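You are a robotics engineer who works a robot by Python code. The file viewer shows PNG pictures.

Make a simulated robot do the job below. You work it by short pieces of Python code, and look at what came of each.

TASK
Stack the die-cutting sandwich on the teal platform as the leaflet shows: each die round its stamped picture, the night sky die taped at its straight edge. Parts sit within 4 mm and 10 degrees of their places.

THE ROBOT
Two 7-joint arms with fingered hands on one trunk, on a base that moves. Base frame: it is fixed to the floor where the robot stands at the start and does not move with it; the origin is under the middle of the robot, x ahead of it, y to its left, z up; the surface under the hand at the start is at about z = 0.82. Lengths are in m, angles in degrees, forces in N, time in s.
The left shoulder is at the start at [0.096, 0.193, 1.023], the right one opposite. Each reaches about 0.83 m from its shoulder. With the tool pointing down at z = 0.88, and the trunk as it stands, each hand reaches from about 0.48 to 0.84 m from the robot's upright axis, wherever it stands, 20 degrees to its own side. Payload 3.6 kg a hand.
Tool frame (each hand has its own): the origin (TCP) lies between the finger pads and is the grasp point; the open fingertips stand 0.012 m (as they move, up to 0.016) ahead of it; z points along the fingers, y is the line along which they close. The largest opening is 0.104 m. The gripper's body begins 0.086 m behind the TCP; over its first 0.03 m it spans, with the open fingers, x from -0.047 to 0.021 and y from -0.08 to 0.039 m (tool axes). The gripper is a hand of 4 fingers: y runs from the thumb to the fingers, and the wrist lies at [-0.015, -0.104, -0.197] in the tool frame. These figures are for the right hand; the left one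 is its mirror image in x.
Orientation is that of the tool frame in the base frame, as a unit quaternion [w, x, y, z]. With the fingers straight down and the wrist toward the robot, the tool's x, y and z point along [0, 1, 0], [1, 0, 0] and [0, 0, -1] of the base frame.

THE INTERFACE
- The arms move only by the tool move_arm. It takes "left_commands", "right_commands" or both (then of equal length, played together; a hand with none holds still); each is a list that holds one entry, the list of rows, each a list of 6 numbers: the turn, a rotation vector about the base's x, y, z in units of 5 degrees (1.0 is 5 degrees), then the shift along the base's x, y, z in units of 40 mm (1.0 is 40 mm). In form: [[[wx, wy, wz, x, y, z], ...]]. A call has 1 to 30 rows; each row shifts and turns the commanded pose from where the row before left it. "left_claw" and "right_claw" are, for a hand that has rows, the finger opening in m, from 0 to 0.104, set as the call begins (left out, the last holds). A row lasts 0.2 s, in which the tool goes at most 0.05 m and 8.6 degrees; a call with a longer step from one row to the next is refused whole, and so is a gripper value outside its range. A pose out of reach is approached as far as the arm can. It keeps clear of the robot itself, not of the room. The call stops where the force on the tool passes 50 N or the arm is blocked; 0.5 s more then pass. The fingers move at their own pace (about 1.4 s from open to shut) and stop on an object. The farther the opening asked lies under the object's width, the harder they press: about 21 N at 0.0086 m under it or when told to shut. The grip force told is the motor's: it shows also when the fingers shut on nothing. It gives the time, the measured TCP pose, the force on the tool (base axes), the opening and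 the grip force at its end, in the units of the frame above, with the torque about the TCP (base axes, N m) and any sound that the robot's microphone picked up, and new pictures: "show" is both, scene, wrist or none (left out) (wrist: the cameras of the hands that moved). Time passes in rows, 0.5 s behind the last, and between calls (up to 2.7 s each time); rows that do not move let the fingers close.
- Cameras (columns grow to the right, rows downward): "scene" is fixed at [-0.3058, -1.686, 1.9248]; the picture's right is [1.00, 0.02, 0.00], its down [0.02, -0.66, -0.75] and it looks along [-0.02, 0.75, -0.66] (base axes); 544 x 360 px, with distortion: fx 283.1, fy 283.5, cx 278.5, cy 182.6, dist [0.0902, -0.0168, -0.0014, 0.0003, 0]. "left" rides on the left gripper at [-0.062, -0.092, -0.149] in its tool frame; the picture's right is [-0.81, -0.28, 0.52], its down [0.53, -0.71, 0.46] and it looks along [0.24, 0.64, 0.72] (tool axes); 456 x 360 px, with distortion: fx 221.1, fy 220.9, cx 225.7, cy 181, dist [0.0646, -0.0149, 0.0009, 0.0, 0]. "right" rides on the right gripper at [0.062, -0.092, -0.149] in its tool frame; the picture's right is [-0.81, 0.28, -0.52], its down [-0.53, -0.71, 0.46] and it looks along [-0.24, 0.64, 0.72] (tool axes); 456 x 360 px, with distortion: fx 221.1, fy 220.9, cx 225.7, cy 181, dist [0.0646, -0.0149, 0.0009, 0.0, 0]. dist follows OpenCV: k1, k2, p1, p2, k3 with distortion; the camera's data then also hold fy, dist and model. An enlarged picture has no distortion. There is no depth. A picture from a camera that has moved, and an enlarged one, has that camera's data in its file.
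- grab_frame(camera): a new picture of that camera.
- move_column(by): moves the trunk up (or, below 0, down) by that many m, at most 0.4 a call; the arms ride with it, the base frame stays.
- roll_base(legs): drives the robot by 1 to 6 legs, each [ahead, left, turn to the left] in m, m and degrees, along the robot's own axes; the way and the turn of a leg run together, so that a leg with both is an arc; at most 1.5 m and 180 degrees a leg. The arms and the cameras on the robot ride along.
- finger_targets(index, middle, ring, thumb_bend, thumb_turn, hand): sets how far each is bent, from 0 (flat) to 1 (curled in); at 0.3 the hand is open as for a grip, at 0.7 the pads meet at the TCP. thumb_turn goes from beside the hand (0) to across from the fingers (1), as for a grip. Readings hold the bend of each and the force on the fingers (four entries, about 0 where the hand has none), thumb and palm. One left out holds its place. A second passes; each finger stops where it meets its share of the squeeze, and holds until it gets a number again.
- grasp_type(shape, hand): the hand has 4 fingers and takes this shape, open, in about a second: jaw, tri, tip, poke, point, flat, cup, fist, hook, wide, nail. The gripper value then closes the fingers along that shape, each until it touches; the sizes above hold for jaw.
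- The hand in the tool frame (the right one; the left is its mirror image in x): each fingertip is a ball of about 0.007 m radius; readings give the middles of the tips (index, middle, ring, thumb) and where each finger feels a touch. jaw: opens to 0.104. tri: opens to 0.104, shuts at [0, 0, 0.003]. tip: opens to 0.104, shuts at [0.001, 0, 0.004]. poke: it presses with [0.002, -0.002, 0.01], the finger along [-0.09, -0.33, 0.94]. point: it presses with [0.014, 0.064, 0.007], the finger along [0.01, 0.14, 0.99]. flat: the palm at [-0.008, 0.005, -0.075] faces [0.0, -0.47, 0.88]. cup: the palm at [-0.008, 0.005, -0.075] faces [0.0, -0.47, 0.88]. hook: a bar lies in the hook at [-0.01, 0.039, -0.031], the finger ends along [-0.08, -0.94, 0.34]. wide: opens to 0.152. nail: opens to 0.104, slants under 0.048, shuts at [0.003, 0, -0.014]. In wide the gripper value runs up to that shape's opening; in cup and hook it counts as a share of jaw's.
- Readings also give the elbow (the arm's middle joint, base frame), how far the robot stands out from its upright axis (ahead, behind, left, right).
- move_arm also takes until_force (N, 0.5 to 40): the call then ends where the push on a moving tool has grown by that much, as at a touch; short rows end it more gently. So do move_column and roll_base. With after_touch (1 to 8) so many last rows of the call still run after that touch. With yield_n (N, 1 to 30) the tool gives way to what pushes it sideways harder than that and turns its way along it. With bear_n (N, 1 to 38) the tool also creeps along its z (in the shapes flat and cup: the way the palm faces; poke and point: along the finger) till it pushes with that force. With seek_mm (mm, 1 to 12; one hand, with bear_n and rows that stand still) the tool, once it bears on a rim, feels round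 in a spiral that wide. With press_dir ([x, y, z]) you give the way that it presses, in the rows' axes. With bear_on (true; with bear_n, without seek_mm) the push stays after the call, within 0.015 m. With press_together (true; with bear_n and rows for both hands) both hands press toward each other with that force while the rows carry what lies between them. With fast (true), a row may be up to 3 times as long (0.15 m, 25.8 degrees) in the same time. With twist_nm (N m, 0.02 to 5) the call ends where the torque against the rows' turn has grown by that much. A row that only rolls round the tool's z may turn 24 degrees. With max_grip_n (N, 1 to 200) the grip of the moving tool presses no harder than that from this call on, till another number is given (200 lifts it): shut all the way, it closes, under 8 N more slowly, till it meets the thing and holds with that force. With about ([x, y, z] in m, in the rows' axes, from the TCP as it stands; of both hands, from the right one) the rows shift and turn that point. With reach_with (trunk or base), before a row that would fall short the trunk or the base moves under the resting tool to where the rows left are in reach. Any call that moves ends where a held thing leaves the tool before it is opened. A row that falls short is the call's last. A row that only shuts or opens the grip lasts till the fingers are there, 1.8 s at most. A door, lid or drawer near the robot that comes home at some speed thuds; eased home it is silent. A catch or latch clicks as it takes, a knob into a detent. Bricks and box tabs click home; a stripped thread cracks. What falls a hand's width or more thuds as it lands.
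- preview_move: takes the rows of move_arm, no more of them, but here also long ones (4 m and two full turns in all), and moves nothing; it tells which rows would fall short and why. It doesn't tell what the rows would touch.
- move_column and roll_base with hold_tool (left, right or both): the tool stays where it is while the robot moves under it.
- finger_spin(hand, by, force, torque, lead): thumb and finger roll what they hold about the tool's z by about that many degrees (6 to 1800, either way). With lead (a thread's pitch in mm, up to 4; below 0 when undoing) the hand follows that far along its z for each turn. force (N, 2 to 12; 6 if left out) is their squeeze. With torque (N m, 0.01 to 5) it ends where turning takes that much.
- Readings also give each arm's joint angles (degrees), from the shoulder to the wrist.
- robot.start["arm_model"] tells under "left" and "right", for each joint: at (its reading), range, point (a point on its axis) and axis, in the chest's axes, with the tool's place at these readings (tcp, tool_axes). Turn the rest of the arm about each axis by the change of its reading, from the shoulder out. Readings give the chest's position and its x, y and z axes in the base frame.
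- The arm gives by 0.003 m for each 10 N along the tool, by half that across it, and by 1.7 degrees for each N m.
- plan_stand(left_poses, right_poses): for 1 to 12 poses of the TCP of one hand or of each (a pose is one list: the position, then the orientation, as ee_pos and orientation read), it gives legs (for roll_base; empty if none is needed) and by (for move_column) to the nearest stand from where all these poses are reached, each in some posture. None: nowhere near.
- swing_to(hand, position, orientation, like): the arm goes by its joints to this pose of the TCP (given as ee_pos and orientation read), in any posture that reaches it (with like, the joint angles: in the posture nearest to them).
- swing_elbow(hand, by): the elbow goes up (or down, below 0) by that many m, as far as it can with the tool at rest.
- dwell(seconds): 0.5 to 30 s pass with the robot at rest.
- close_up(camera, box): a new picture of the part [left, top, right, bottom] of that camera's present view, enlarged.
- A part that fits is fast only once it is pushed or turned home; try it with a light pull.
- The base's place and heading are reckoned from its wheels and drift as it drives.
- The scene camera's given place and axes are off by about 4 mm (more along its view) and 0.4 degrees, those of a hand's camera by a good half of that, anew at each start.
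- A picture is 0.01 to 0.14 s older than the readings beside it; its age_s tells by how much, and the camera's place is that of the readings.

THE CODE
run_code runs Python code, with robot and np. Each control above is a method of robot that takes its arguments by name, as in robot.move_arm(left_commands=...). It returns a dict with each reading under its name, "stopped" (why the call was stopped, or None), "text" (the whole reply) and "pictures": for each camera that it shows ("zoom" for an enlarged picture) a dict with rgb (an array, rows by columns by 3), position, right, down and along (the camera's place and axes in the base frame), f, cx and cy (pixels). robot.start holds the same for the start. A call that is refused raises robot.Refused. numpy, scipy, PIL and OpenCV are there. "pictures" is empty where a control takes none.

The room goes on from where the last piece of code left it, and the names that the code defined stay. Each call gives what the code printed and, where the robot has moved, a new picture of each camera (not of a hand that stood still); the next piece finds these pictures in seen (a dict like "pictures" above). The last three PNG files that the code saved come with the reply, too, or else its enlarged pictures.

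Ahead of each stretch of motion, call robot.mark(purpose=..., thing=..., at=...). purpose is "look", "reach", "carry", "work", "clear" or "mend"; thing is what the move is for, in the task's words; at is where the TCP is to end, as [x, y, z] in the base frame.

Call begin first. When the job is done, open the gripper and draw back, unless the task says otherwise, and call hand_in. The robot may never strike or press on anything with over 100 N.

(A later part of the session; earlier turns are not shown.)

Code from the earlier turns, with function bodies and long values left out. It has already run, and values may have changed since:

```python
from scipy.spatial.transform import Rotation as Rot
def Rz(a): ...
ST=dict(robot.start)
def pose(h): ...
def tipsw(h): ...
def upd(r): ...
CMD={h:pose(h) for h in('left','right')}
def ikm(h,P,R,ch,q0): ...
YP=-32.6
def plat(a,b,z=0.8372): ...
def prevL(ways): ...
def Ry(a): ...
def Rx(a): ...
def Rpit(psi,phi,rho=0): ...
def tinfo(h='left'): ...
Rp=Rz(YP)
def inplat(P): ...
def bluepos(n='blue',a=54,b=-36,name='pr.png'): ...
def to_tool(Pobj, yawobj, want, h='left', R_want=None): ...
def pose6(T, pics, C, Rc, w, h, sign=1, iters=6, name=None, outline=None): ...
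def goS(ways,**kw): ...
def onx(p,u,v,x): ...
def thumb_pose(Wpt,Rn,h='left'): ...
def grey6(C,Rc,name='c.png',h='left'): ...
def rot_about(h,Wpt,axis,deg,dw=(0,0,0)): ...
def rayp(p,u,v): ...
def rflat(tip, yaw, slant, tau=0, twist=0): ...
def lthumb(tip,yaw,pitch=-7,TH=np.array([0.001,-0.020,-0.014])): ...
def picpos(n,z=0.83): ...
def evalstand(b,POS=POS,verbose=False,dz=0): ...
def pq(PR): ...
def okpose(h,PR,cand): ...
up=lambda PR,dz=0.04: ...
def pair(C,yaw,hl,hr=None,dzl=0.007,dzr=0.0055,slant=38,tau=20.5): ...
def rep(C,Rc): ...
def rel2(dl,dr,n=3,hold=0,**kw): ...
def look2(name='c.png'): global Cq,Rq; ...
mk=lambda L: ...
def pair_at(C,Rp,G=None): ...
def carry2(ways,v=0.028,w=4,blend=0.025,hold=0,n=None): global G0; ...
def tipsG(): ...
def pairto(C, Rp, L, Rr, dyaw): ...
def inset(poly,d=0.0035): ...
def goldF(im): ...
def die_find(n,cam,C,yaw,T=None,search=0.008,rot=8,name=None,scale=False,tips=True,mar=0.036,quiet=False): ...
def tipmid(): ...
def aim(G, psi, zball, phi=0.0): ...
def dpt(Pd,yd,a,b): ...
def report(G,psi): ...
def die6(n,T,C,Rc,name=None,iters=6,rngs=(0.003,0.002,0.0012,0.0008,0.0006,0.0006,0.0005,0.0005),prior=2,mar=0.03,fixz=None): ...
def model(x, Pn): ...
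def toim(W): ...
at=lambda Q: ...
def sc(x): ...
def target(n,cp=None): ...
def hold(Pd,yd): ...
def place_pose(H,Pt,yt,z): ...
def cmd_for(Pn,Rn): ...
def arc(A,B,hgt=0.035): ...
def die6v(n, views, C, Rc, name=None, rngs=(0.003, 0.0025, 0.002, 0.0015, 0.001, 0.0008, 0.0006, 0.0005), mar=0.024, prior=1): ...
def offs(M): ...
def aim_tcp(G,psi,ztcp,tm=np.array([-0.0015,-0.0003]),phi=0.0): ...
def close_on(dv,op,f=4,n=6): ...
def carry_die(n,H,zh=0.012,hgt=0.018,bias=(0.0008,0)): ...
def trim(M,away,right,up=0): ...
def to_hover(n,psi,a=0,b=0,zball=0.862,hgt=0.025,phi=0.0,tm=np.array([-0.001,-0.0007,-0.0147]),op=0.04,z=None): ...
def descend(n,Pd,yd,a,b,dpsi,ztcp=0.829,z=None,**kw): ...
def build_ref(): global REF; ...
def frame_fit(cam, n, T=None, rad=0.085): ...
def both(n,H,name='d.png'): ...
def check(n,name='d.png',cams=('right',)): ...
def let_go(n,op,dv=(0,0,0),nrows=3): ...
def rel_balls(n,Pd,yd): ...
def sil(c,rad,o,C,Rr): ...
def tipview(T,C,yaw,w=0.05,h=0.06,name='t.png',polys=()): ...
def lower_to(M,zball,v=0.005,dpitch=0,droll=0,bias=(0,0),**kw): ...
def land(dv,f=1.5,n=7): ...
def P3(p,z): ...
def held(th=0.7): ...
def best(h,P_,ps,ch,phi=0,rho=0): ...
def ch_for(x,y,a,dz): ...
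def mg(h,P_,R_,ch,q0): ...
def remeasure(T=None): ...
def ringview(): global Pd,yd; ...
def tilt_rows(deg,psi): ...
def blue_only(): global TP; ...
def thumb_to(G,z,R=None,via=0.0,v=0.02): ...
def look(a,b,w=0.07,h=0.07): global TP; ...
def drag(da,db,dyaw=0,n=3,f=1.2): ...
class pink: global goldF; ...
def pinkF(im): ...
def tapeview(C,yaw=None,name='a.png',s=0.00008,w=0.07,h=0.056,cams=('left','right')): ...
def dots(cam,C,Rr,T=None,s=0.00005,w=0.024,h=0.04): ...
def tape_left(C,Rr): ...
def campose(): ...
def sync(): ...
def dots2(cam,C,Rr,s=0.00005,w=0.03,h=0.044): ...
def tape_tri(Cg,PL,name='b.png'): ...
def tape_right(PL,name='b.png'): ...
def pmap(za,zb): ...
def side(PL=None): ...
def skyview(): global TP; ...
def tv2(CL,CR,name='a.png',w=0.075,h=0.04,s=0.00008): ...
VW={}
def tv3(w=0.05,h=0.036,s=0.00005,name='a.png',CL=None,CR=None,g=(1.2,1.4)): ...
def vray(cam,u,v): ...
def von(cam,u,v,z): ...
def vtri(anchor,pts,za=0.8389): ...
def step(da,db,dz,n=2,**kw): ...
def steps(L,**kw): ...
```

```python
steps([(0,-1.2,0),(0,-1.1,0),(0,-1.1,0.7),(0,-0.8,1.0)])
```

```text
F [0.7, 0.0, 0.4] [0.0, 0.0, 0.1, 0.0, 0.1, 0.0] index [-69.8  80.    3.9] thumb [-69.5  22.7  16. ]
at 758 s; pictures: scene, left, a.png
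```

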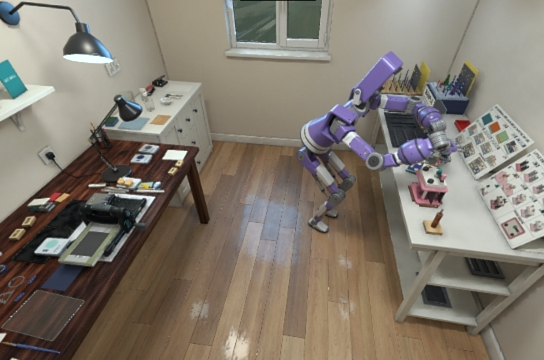

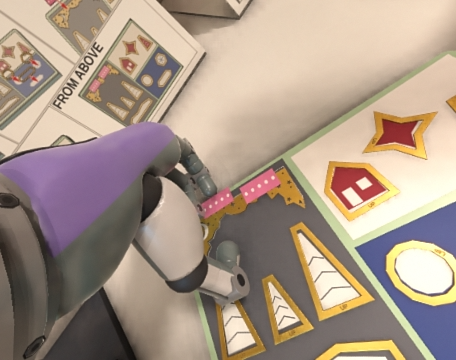

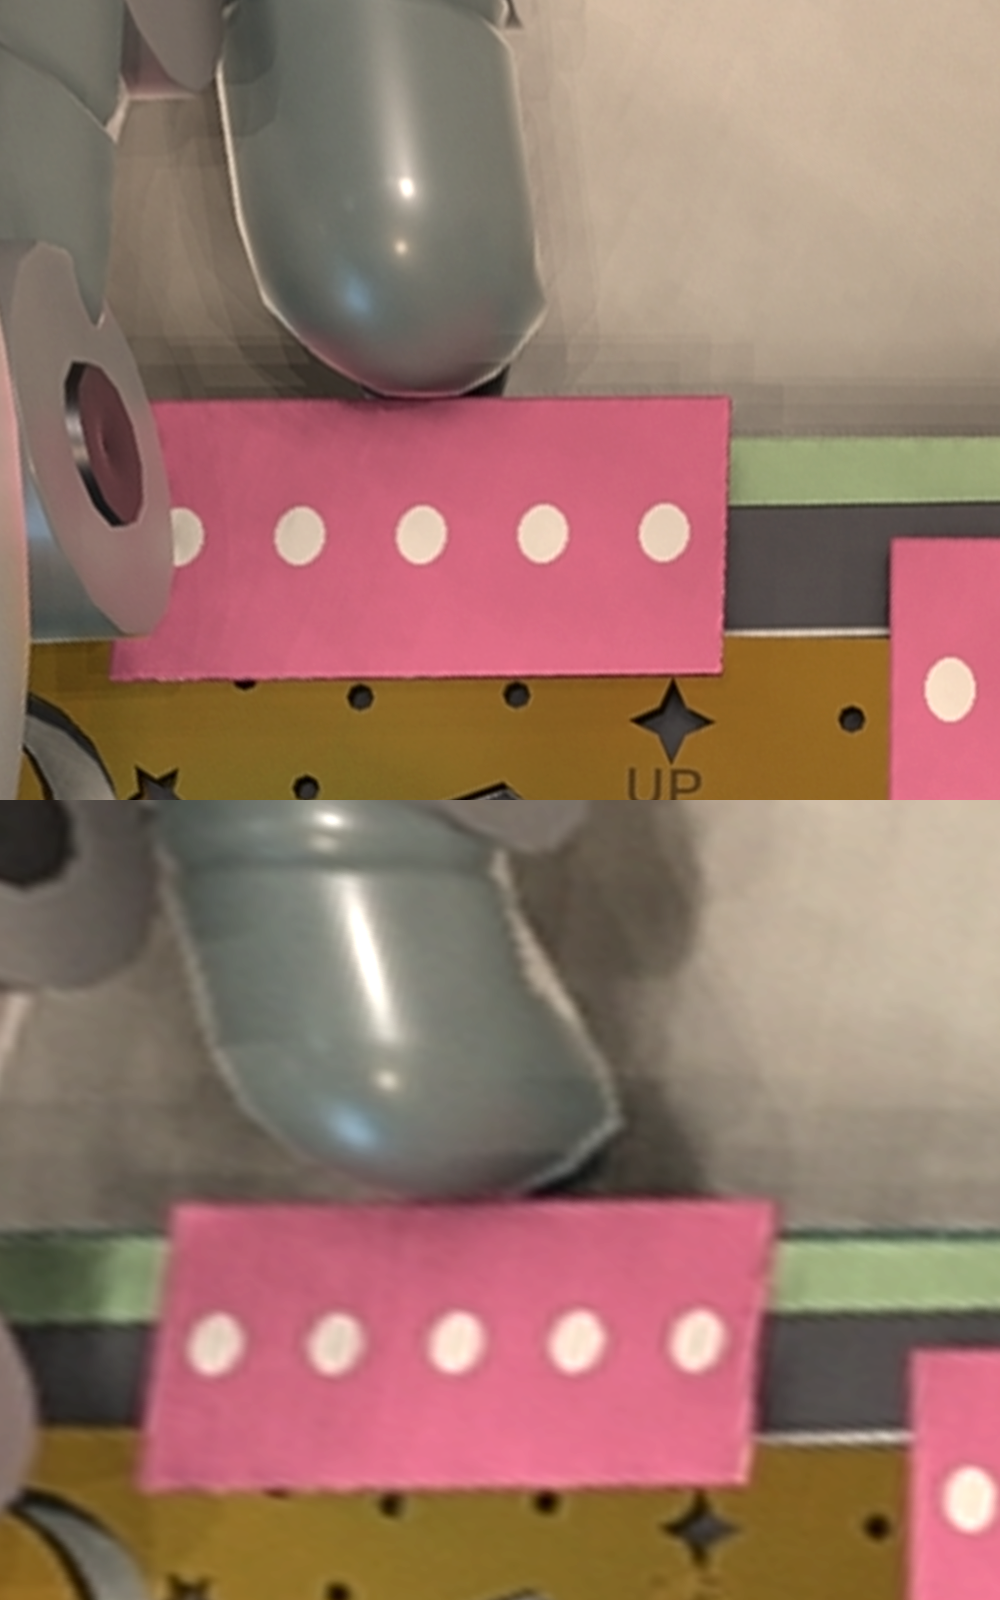

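```python
vtri(((672,721),(701,1528)),{'pad corner':((546,305),(623,1120)),'nail right corner':((504,393),(603,1170)),'far right':((731,396),(777,1199)),'mid dot':((421,535),(456,1342))})
```

```text
pad corner right -6.9 away 21.7 up -1.0 [0.5 0.5]
nail right corner right -10.6 away 19.8 up -4.3 [0. 0.]
far right right 2.5 away 16.8 up 0.4 [0. 0.]
mid dot right -12.5 away 9.4 up 1.3 [0. 0.]
at 758 s; pictures: none, as the robot has not moved
```

```python
P,R=pose('left');IX=np.array(ST['left_fingertips'][0])
Pc=CMD['left'][0]+R@IX+Rp@np.array([-0.0021-0.002,0.002,-0.0078+0.0043])
print(np.round(Rot.from_matrix(Rpit(-32.6,10).T@CMD['left'][1]).as_rotvec(degrees=True),2))
def pitched(dphi,d=(0,0,0)):
    dR=Rz(YP)@Ry(dphi)@Rz(YP).T
    return Pc+dR@(CMD['left'][0]-Pc)+Rp@np.array([d[1],-d[0],d[2]])/1000,dR@CMD['left'][1]
chn=(np.array(ST['chest position']),np.array(ST['chest axes']).T)
for dphi in (0,12,20,28,35):
    W=pitched(dphi);q,e,m,pts=ikm('left',*W,chn,ST['left_joint angles']);print(dphi,round(e*1000,1),np.round(m),np.round(pts[3],3),np.round(pts[5],3))
    if dphi: prevL([W])
```

```text
[0. 0. 0.]
0 0.0 [ 61.  56.  76.  55. 109.  32. 121.] [0.54  0.084 1.002] [ 0.597 -0.196  1.045]
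12 0.0 [ 56.  50.  74.  70.  97.  27. 129.] [0.54  0.05  1.022] [ 0.635 -0.22   1.061]
every row is in reach
20 0.0 [ 54.  44.  74.  59.  92.  23. 136.] [0.535 0.02  1.032] [ 0.662 -0.237  1.065]
every row is in reach
28 0.0 [ 52.  37.  75.  42.  90.  17. 144.] [ 0.522 -0.02   1.04 ] [ 0.689 -0.255  1.066]
every row is in reach
35 2.5 [ 49.  21.  86.   9. 101.  15. 161.] [ 0.482 -0.09   1.065] [ 0.71  -0.268  1.063]
every row is in reach
at 758 s; pictures: scene
```

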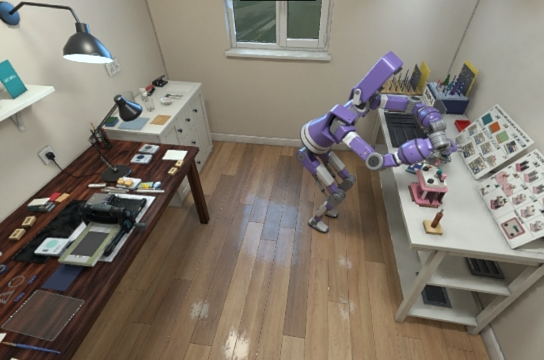

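```python
W1=pitched(6,(0,3.0,0.8));W2=pitched(24,(0.3,3.0,1.5))
robot.mark(purpose="mend",thing="left tape",at=np.round(W2[0],3).tolist())
r=goS([W1,pitched(15,(0,3.3,1.2)),W2],blend=0.002,v=0.004,w=3.5,hold=1)
sync();print('index',inplat(tipsw('left')[0]),ST['left_joint angles'],ST['left_finger forces']);tv3(h=0.04)
```

```text
left rows 9 err mm [-2.1 -0.3 -0.2] deg [-0.    0.12 -0.12]
index [-69.2  83.1   4.4] [120.4, 18.1, -80.6, 53.0, 80.5, -91.6, 33.0] [0.0, 0.0, 0.1, 0.1, 0.0, 0.0]
at 761 s; pictures: scene, left, a.png
```

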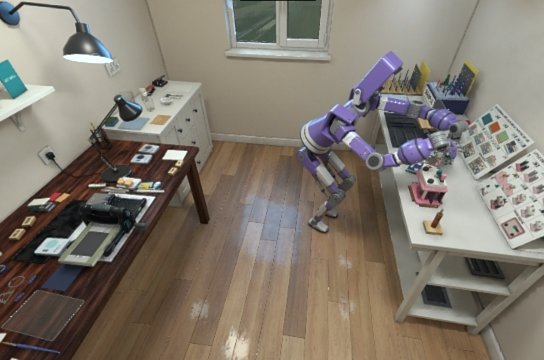

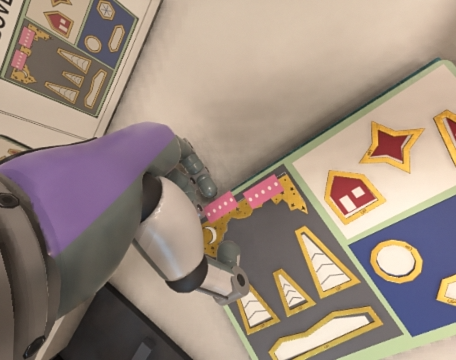

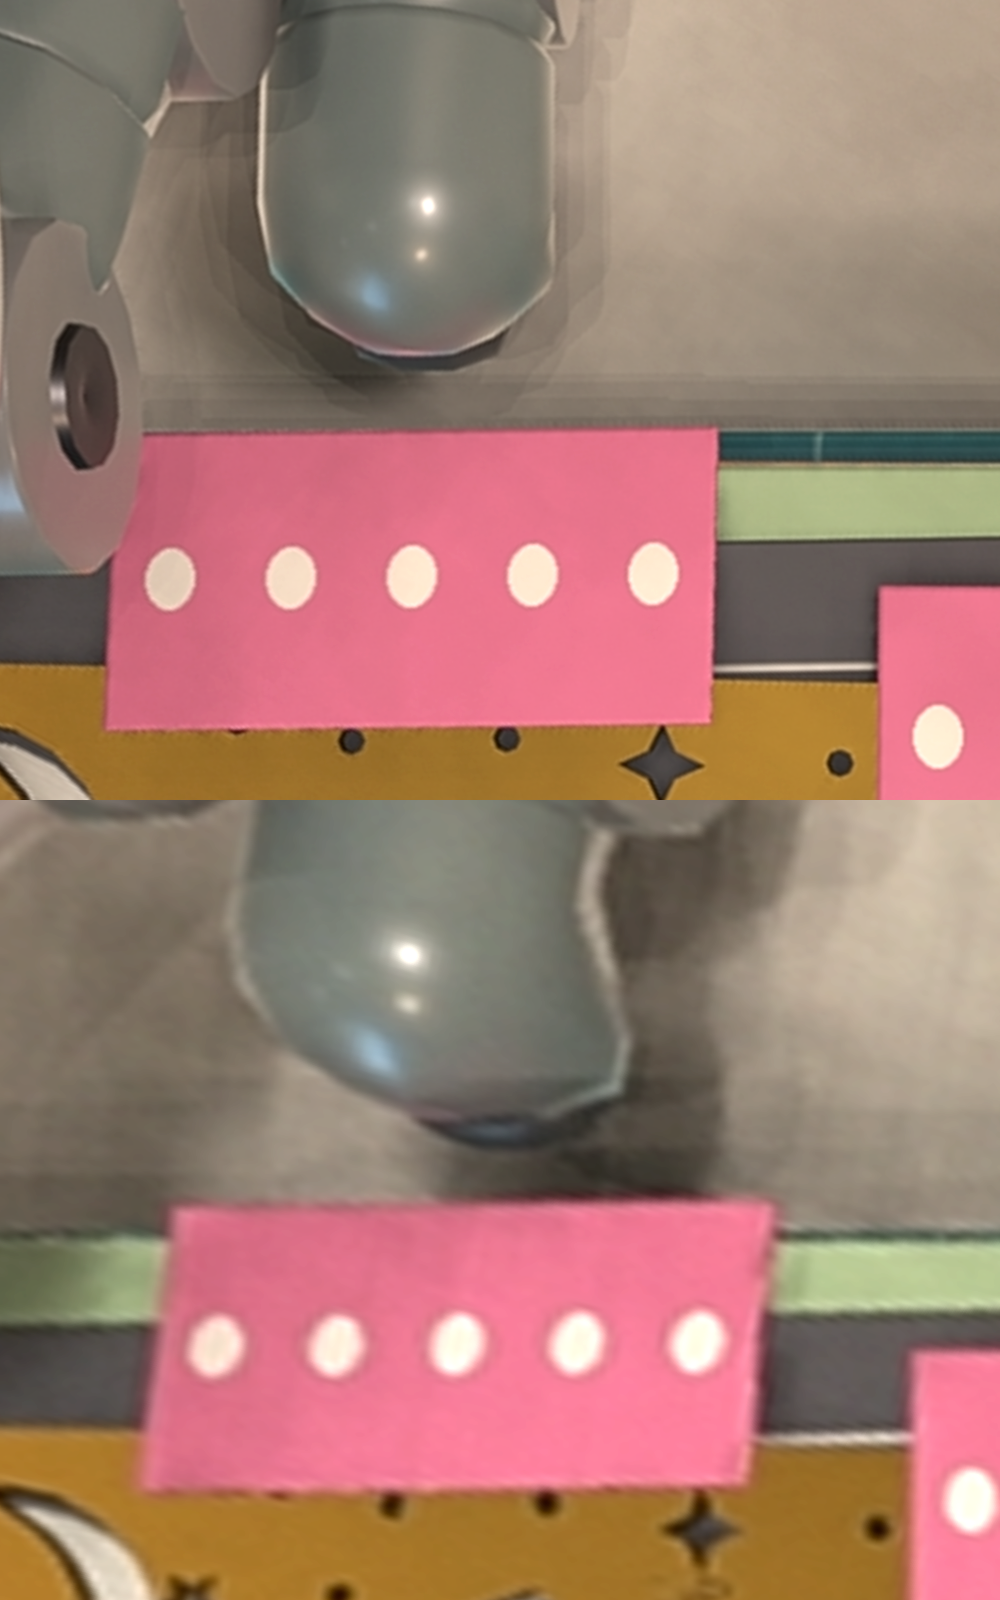

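```python
vtri(((661,765),(701,1528)),{'nail right corner':((497,357),(593,1131)),'nail 2nd':((452,371),(548,1147)),'nail left':((358,357),(440,1136)),'pad corner':((550,287),(624,1082)),'far right':((717,428),(777,1199)),'mid dot':((411,576),(456,1343))})
print([inplat(VW[c][0]) for c in VW])
```

```text
nail right corner right -9.4 away 20.9 up -2.4 [0.3 0.3]
nail 2nd right -11.7 away 20.1 up -2.4 [0.2 0.2]
nail left right -16.2 away 20.6 up -1.6 [0. 0.]
pad corner right -6.6 away 23.6 up -1.3 [0.4 0.4]
far right right 2.4 away 16.8 up 0.2 [0. 0.]
mid dot right -12.5 away 9.3 up 1.3 [0. 0.]
[array([ -8.1,  59.1, 181. ]), array([252. , -32.5, 330.9])]
at 761 s; pictures: none, as the robot has not moved
```

```python
steps([(0,-1.5,-0.6),(0,-1.3,0)])
```

```text
F [-0.9, -0.1, -0.3] [0.0, 0.0, 0.0, 0.0, 0.1, 0.0] index [-68.9  81.6   3.8] thumb [-68.6  34.4  38.4]
at 761 s; pictures: scene, a.png
```

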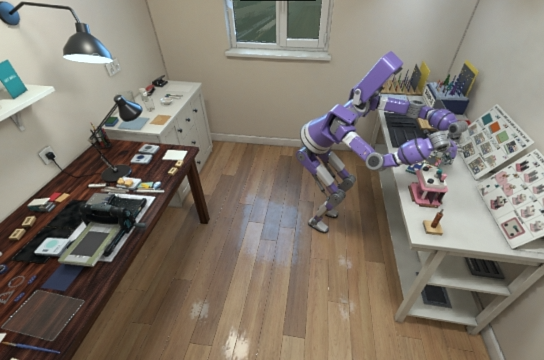

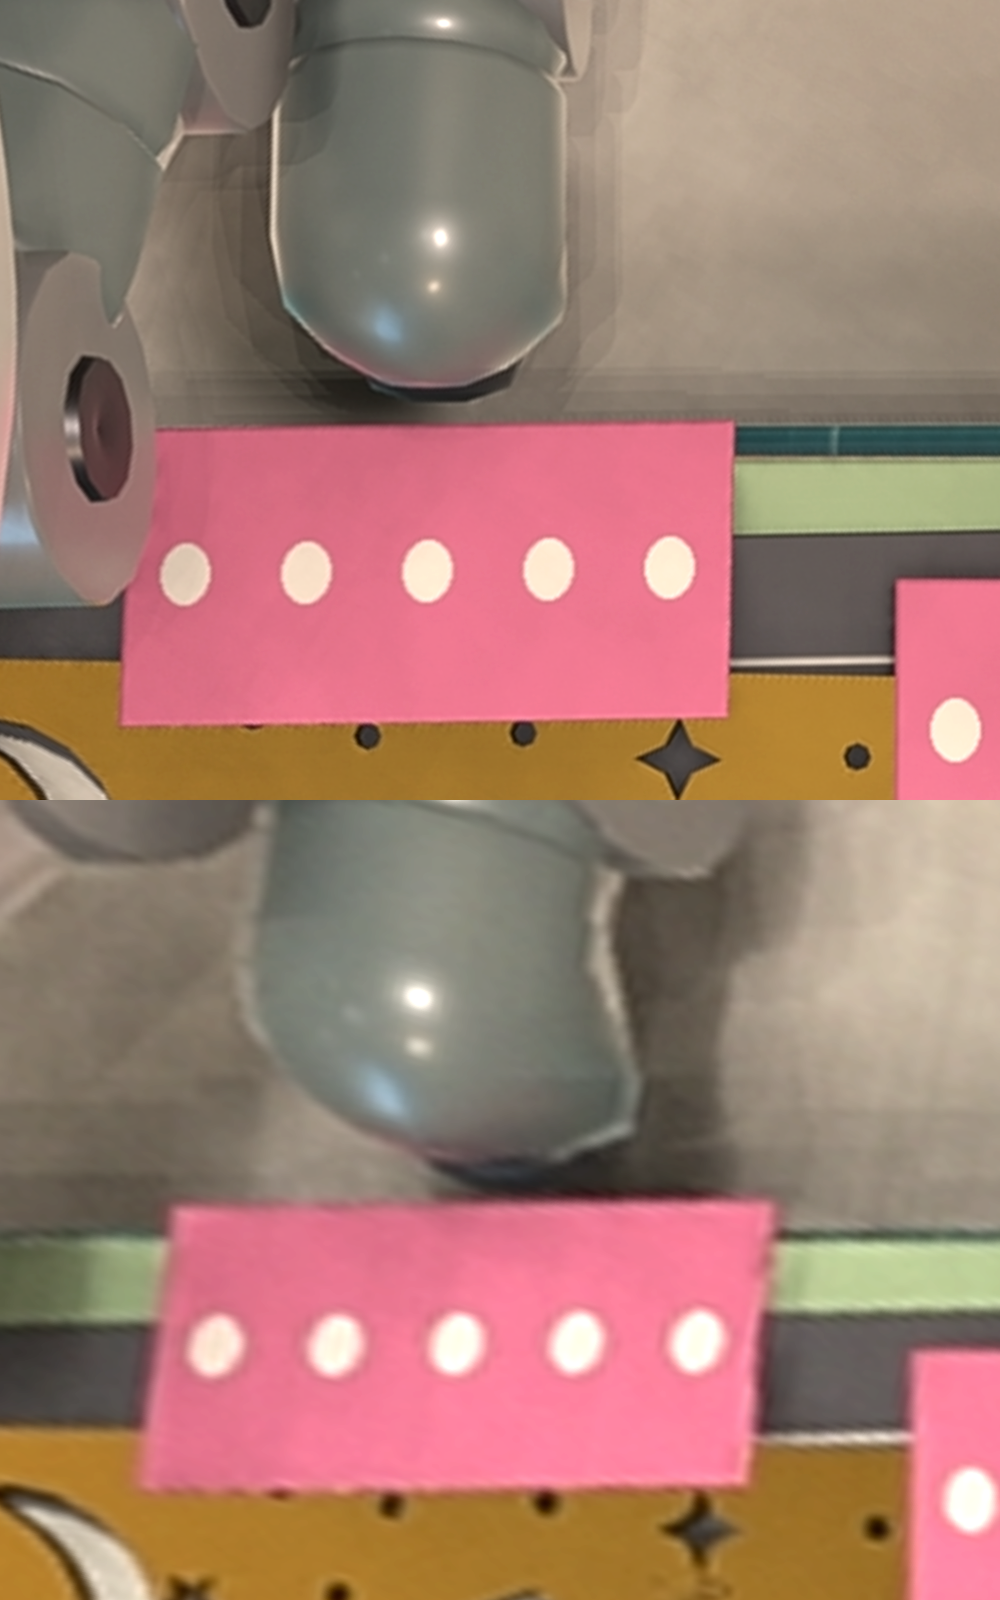

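```python
steps([(0,-1.2,0),(0,-0.9,0.9),(0,-0.8,1.3),(0,-0.7,1.3),(0,-1.0,1.1),(0,-1.4,0.5),(-0.1,-1.5,0),(-0.1,-1.4,0)])
```

```text
F [-0.3, 0.3, 0.1] [0.3, 0.0, 0.1, 0.1, 0.1, 0.1] index [-71.3  72.8   7.3] thumb [-71.   25.6  41.8]
at 763 s; pictures: scene, left, a.png
```

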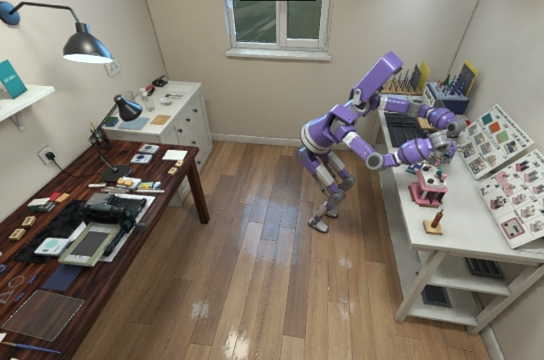

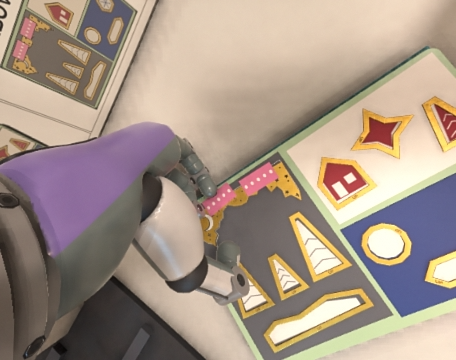

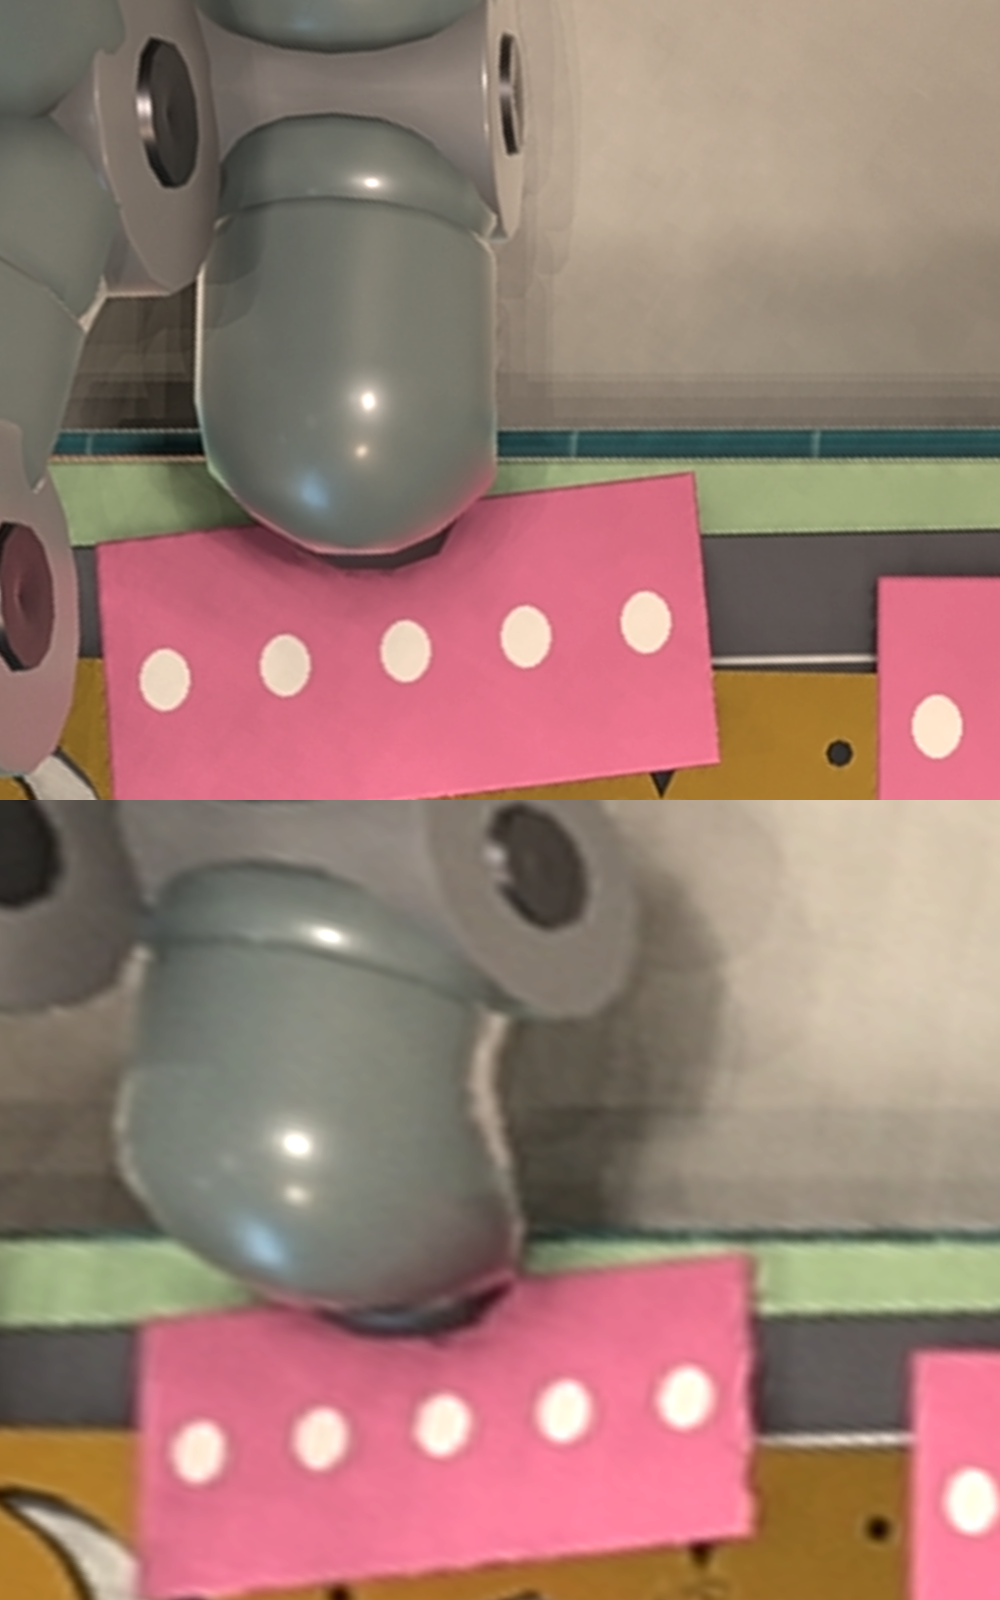

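```python
CLt=plat(-66.8,69,0.8372);CRt=plat(-68.3,69,0.8372)
steps([(0,0,1.5),(1.5,2.0,1.5),(4,3.5,0),(3.5,2.5,-0.5)])
```

```text
F [1.1, 0.2, -0.2] [0.0, 0.0, 0.0, 0.0, 0.0, 0.1] index [-61.5  81.9  10.5] thumb [-61.3  34.7  45.2]
at 764 s; pictures: scene, left, a.png
```

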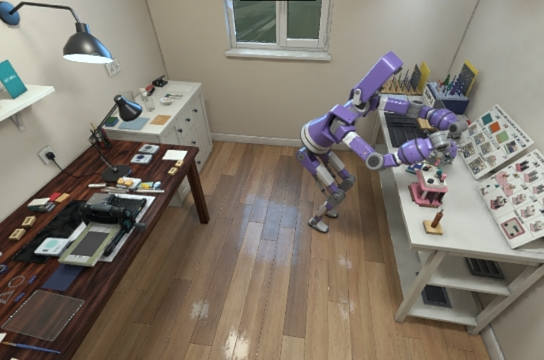

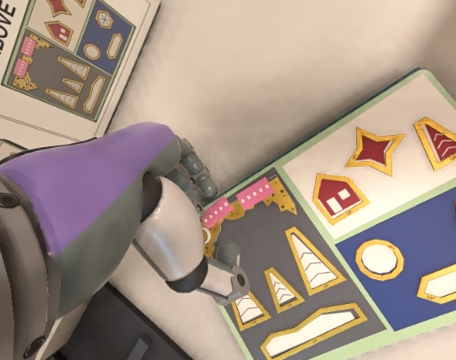

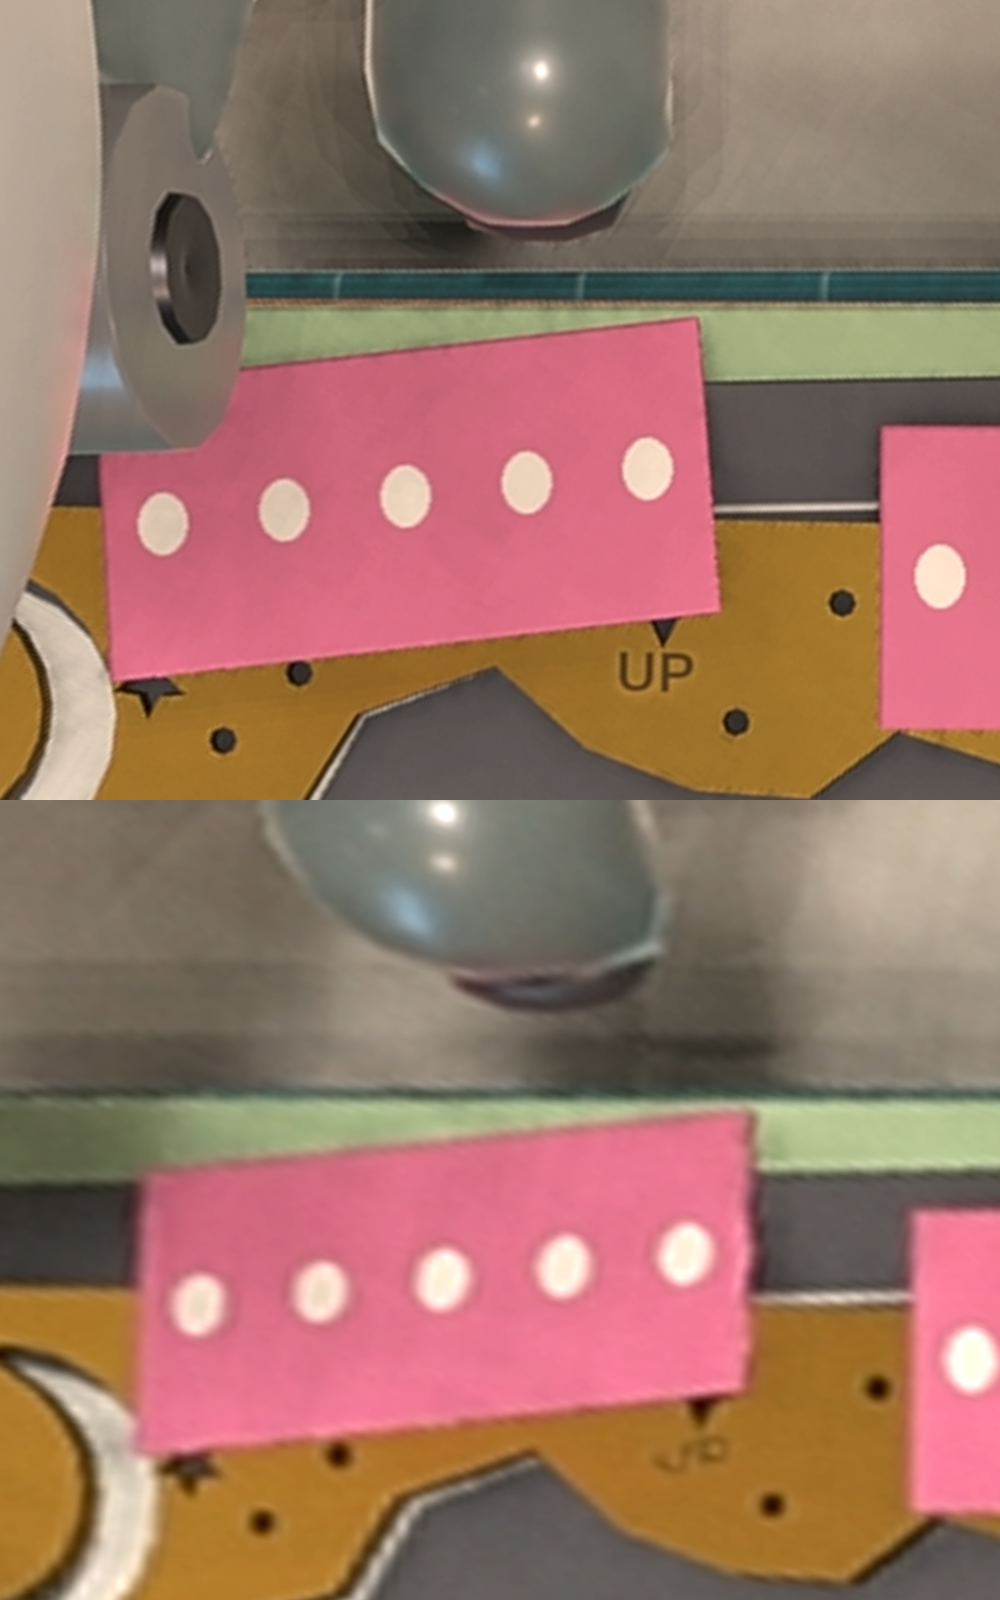

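```python
R4=Rpit(-64,-4);THg=np.array([-0.0018,-0.0245,-0.0153])
G=plat(-91.2,40.5,0.8545);Pn=G-R4@THg
robot.mark(purpose="mend",thing="night sky die",at=np.round(Pn,3).tolist())
P0,R0=CMD['left']
ways=[(P0+[0,0,0.006],Rpit(-36,28)),((P0+Pn)/2+[0,0,0.007],Rpit(-50,12)),(Pn+[0,0,0.003],Rpit(-62,-2)),(Pn,R4)]
r=goS(ways,blend=0.005,v=0.012,w=6,left_claw=0.034,hold=1)
sync();tinfo();print(np.round([inplat(t) for t in tipsw('left')[[0,3]]],1))
TH=np.array(ST['left_fingertips'][3])
CLt=plat(-80,58,0.8389);CRt=plat(-81,58,0.8389)
tv2(CLt,CRt,w=0.09,h=0.07,s=0.0001)
```

```text
left rows 10 err mm [-0.4 -1.3 -1.9] deg [-0.1  -0.05 -0.32]
t 766.8 pos [0.6603, -0.2475, 0.8406] F [0.7, 0.3, -0.8] open 0.0335 grip 0.0 ff [0.0, 0.0, 0.0, 0.0, 0.0, 0.0]
   tips mm [[-1.8, 24.0, -14.1], [9.2, -3.6, -46.2], [25.2, -6.6, -55.7], [-0.8, -24.6, -14.9]] z [0.8564 0.8864 0.8957 0.8537]
   touch-tip (tool mm) [None, None, None, None]
[[-65.3  82.1  19.2]
 [-91.6  41.3  16.5]]
at 767 s; pictures: scene, left, a.png
```

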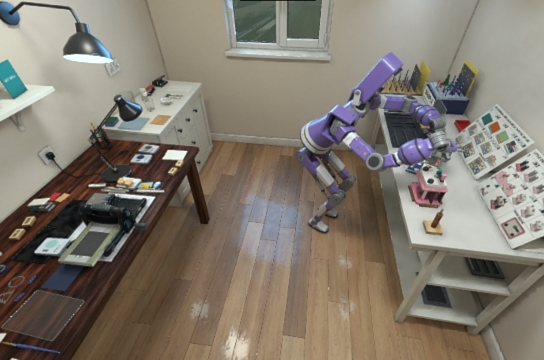

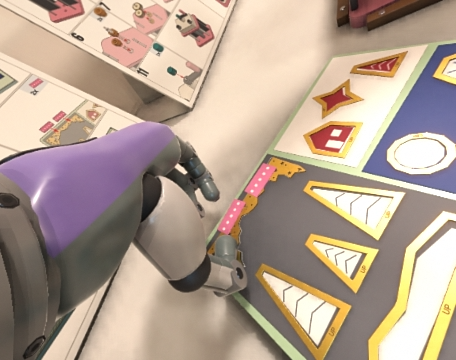

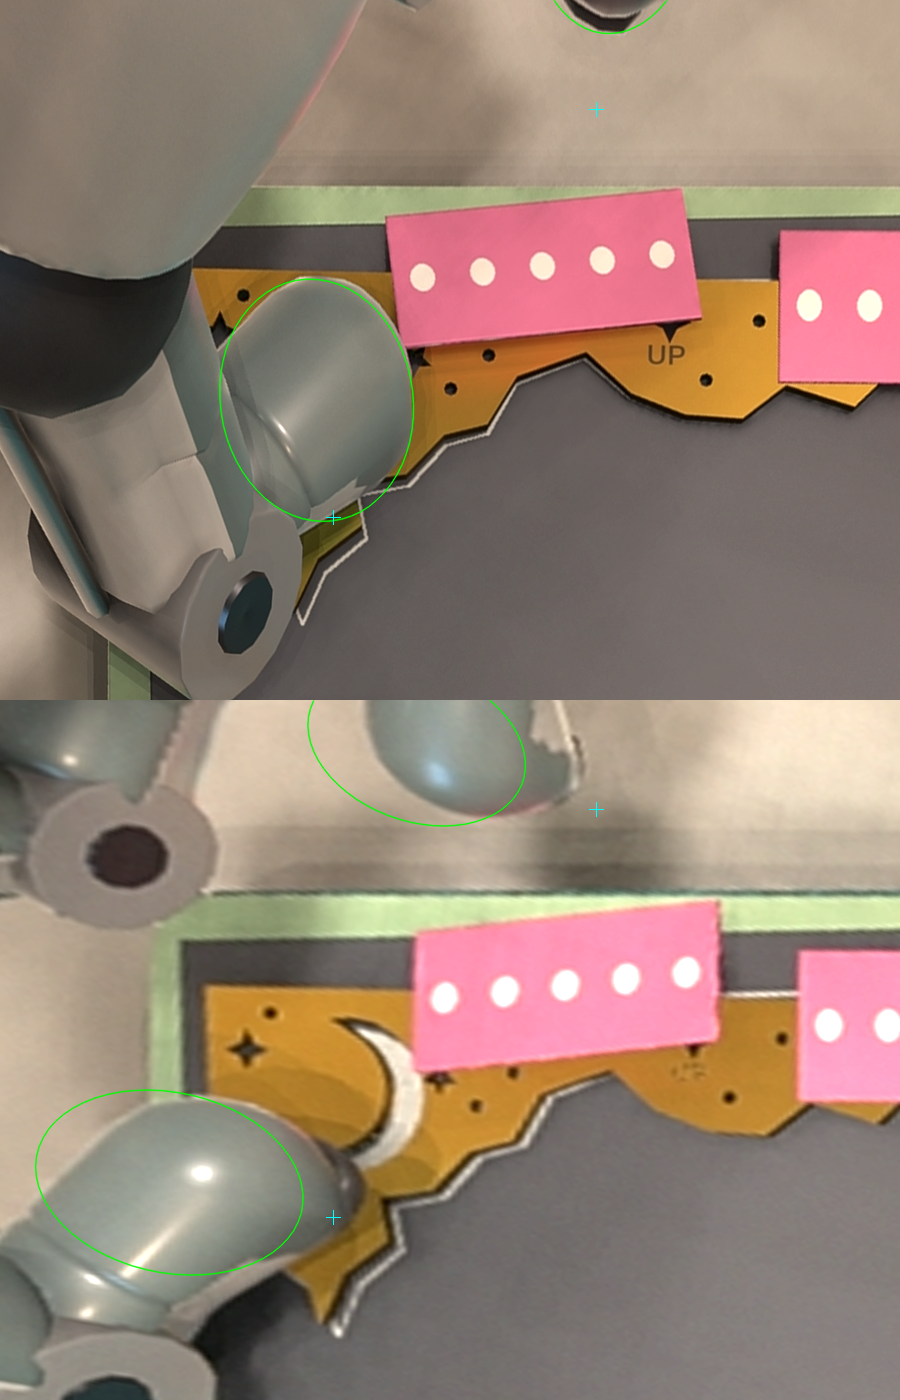

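```python
robot.mark(purpose="mend",thing="night sky die",at=np.round(pose('left')[0]+Rp@[0.006,-0.001,-0.006],3).tolist())
d=Rp@np.array([0.0018,-0.0008,-0.002])
rows=[[0,0,0]+list(d/0.04)]+[[0,0,0,0,0,-0.001/0.04]]*8
r=upd(robot.move_arm(left_commands=[rows],until_force=1.3));print(r['stopped'])
sync();CMD['left']=(pose('left')[0],CMD['left'][1]);tinfo()
tv2(CLt,CRt,w=0.09,h=0.07,s=0.0001,name='b.png')
if ST['left_touch'] and ST['left_touch'][3] is not None:
    drag(0,4.2,0,n=4,f=1.5);sync()
    tv2(CLt,CRt,w=0.09,h=0.07,s=0.0001)
```

```text
stopped in row 8 (left hand): the force on the tool changed by as much as was asked; the commanded pose now lies on the row's line, as far along as the tool got
t 768.9 pos [0.6619, -0.2501, 0.8357] F [0.3, 0.0, 0.6] open 0.0334 grip 0.0 ff [0.1, 0.1, 0.0, 0.0, 0.0, 0.0]
   tips mm [[-1.8, 24.0, -14.1], [9.2, -3.6, -46.2], [25.2, -6.6, -55.7], [-2.5, -25.3, -15.2]] z [0.8515 0.8815 0.8908 0.849 ]
   touch-tip (tool mm) [None, None, None, None]
Traceback (most recent call last):
  File "code446", line 7, in <module>
    if ST['left_touch'] and ST['left_touch'][3] is not None:
       ~~^^^^^^^^^^^^^^
KeyError: 'left_touch'
at 769 s; pictures: scene, left, b.png
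```

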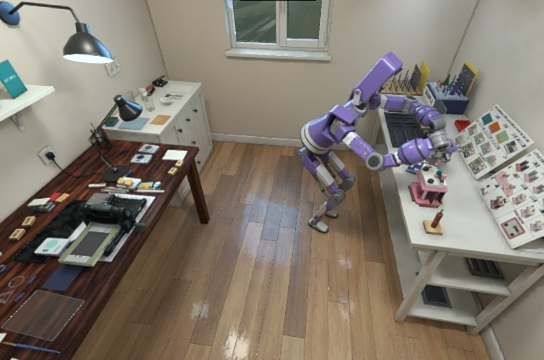

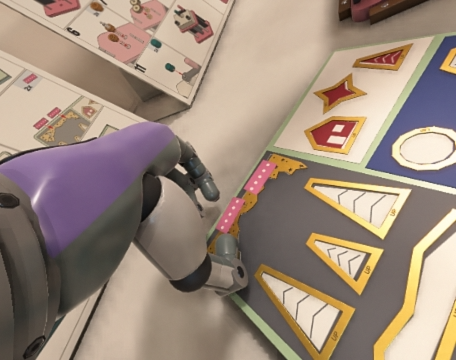

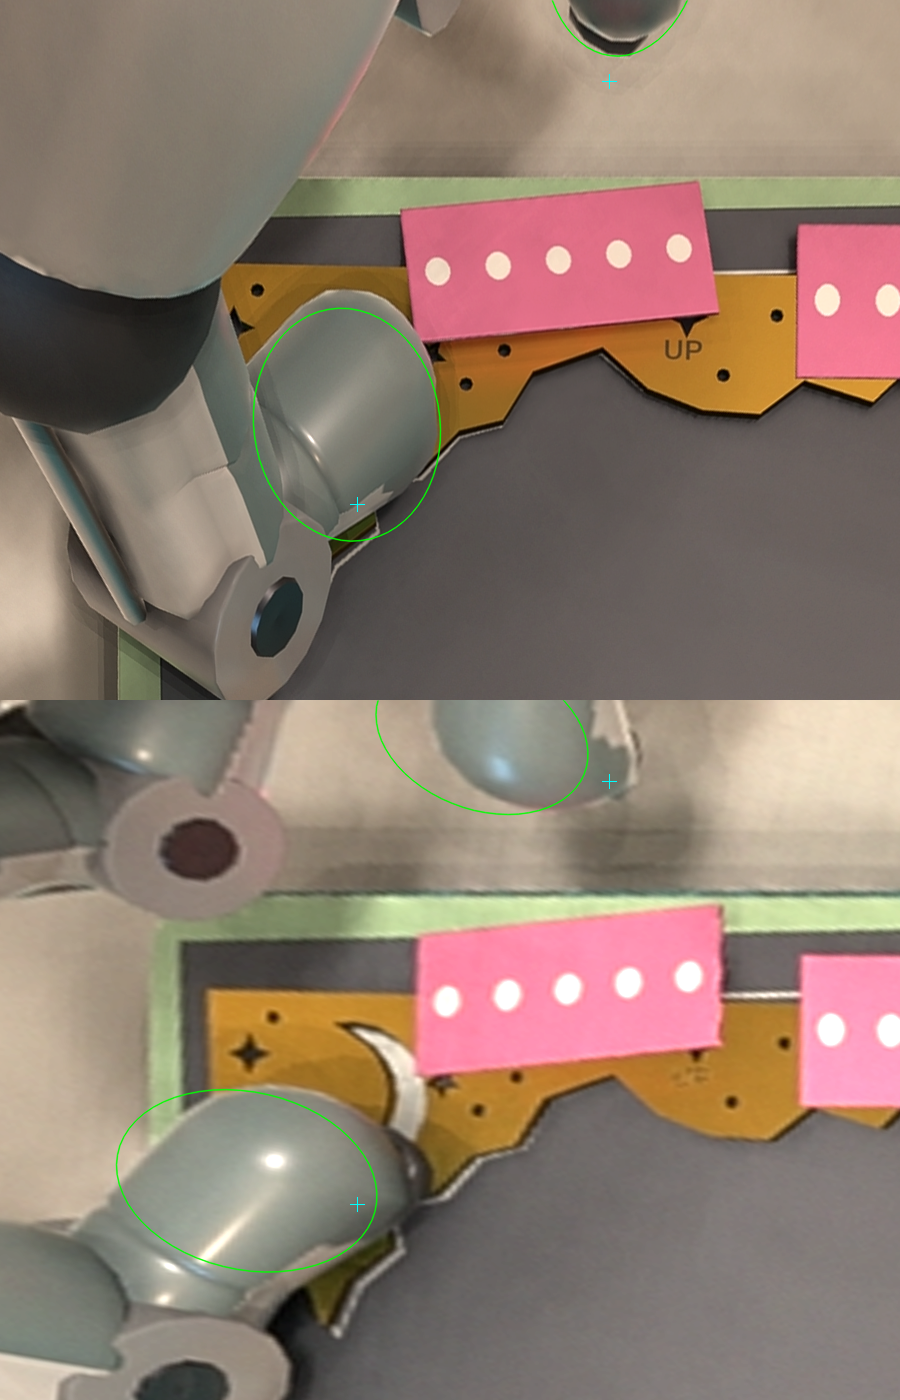

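```python
robot.mark(purpose="mend",thing="night sky die",at=np.round(pose('left')[0]+Rp@[0.0048,0,0],3).tolist())
drag(0,4.8,0,n=4,f=1.5);sync()
tv2(CLt,CRt,w=0.11,h=0.07,s=0.0001)
```

```text
t 770.5 pos [0.6655, -0.2517, 0.8341] F [-0.1, -0.7, 1.9] open 0.0335 grip 0.0 ff [0.1, 0.0, 0.0, 0.0, 2.0, 0.1]
   tips mm [[-1.8, 24.0, -14.1], [9.2, -3.6, -46.2], [25.2, -6.6, -55.7], [-1.7, -25.3, -15.3]] z [0.8498 0.88   0.8893 0.8476]
   touch-tip (tool mm) [None, None, None, [2.3, -1.3, 8.6]]
at 771 s; pictures: scene, left, a.png
```

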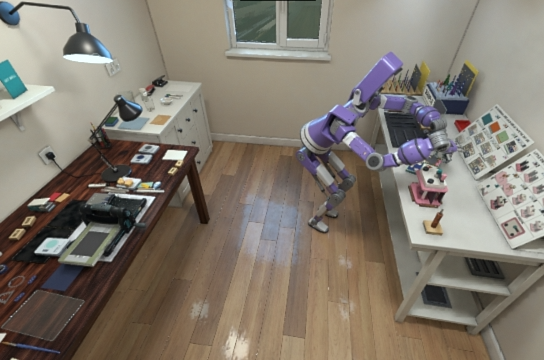

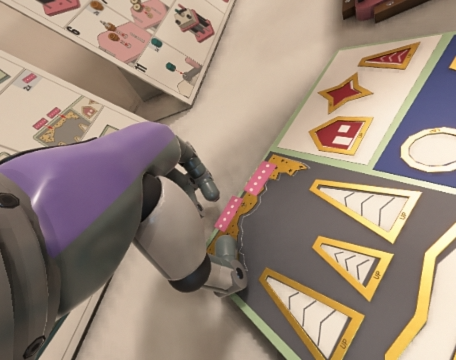

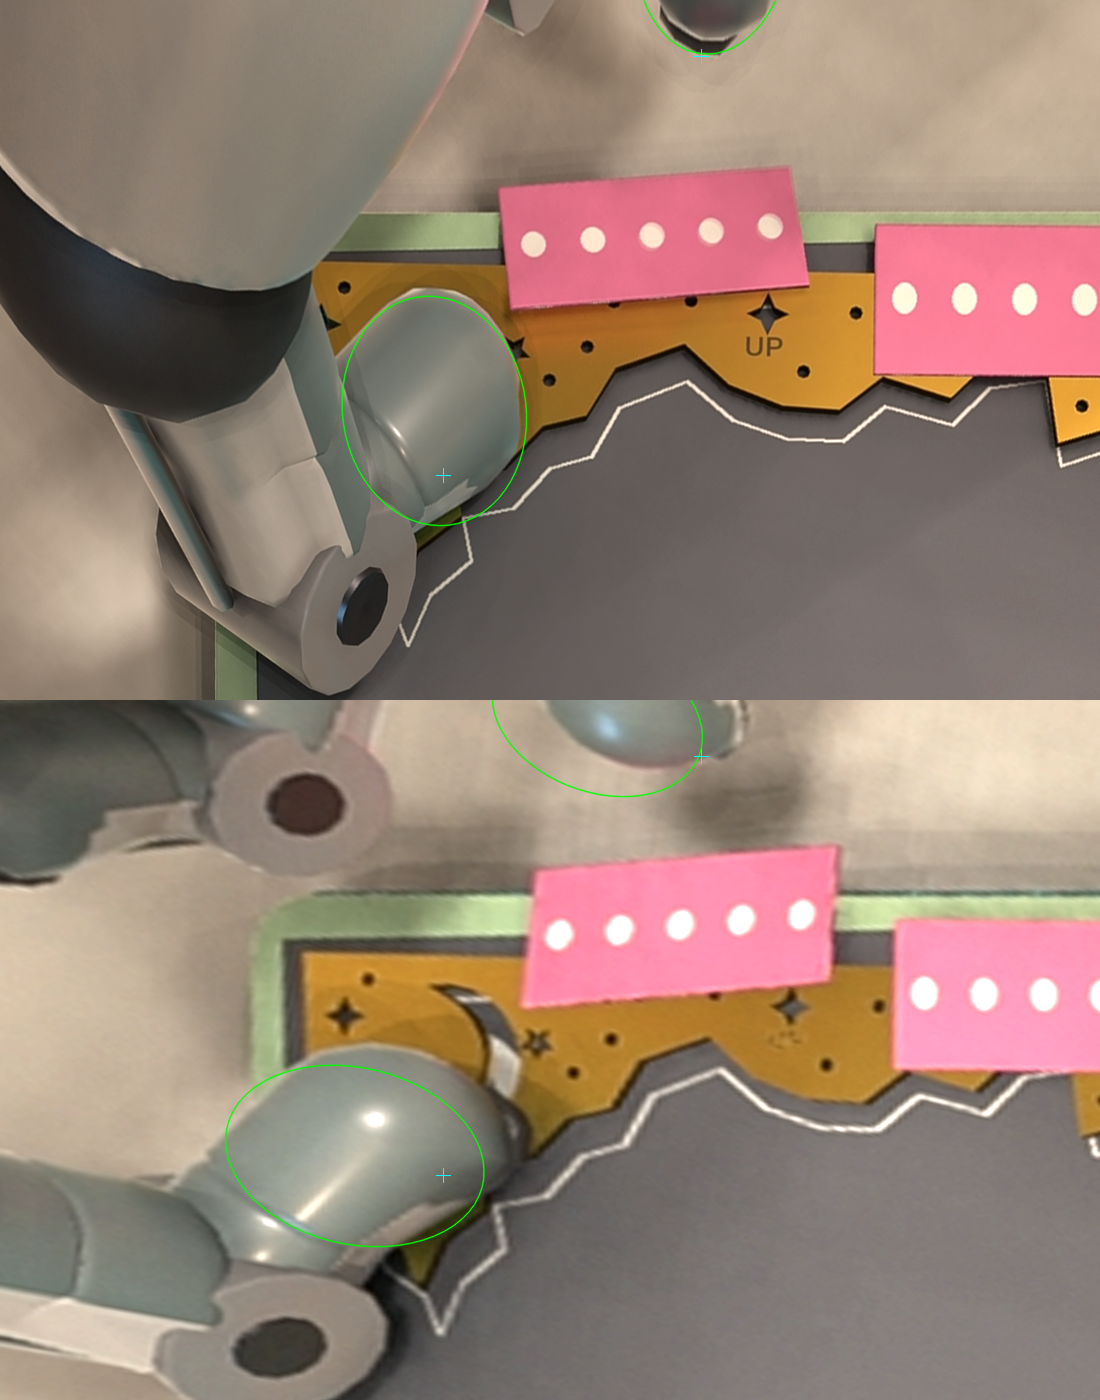

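```python
CLt=plat(-66.8,76,0.8372);CRt=plat(-68.3,76,0.8372)
tv3(h=0.04)
```

```text
at 771 s; pictures: a.png
```

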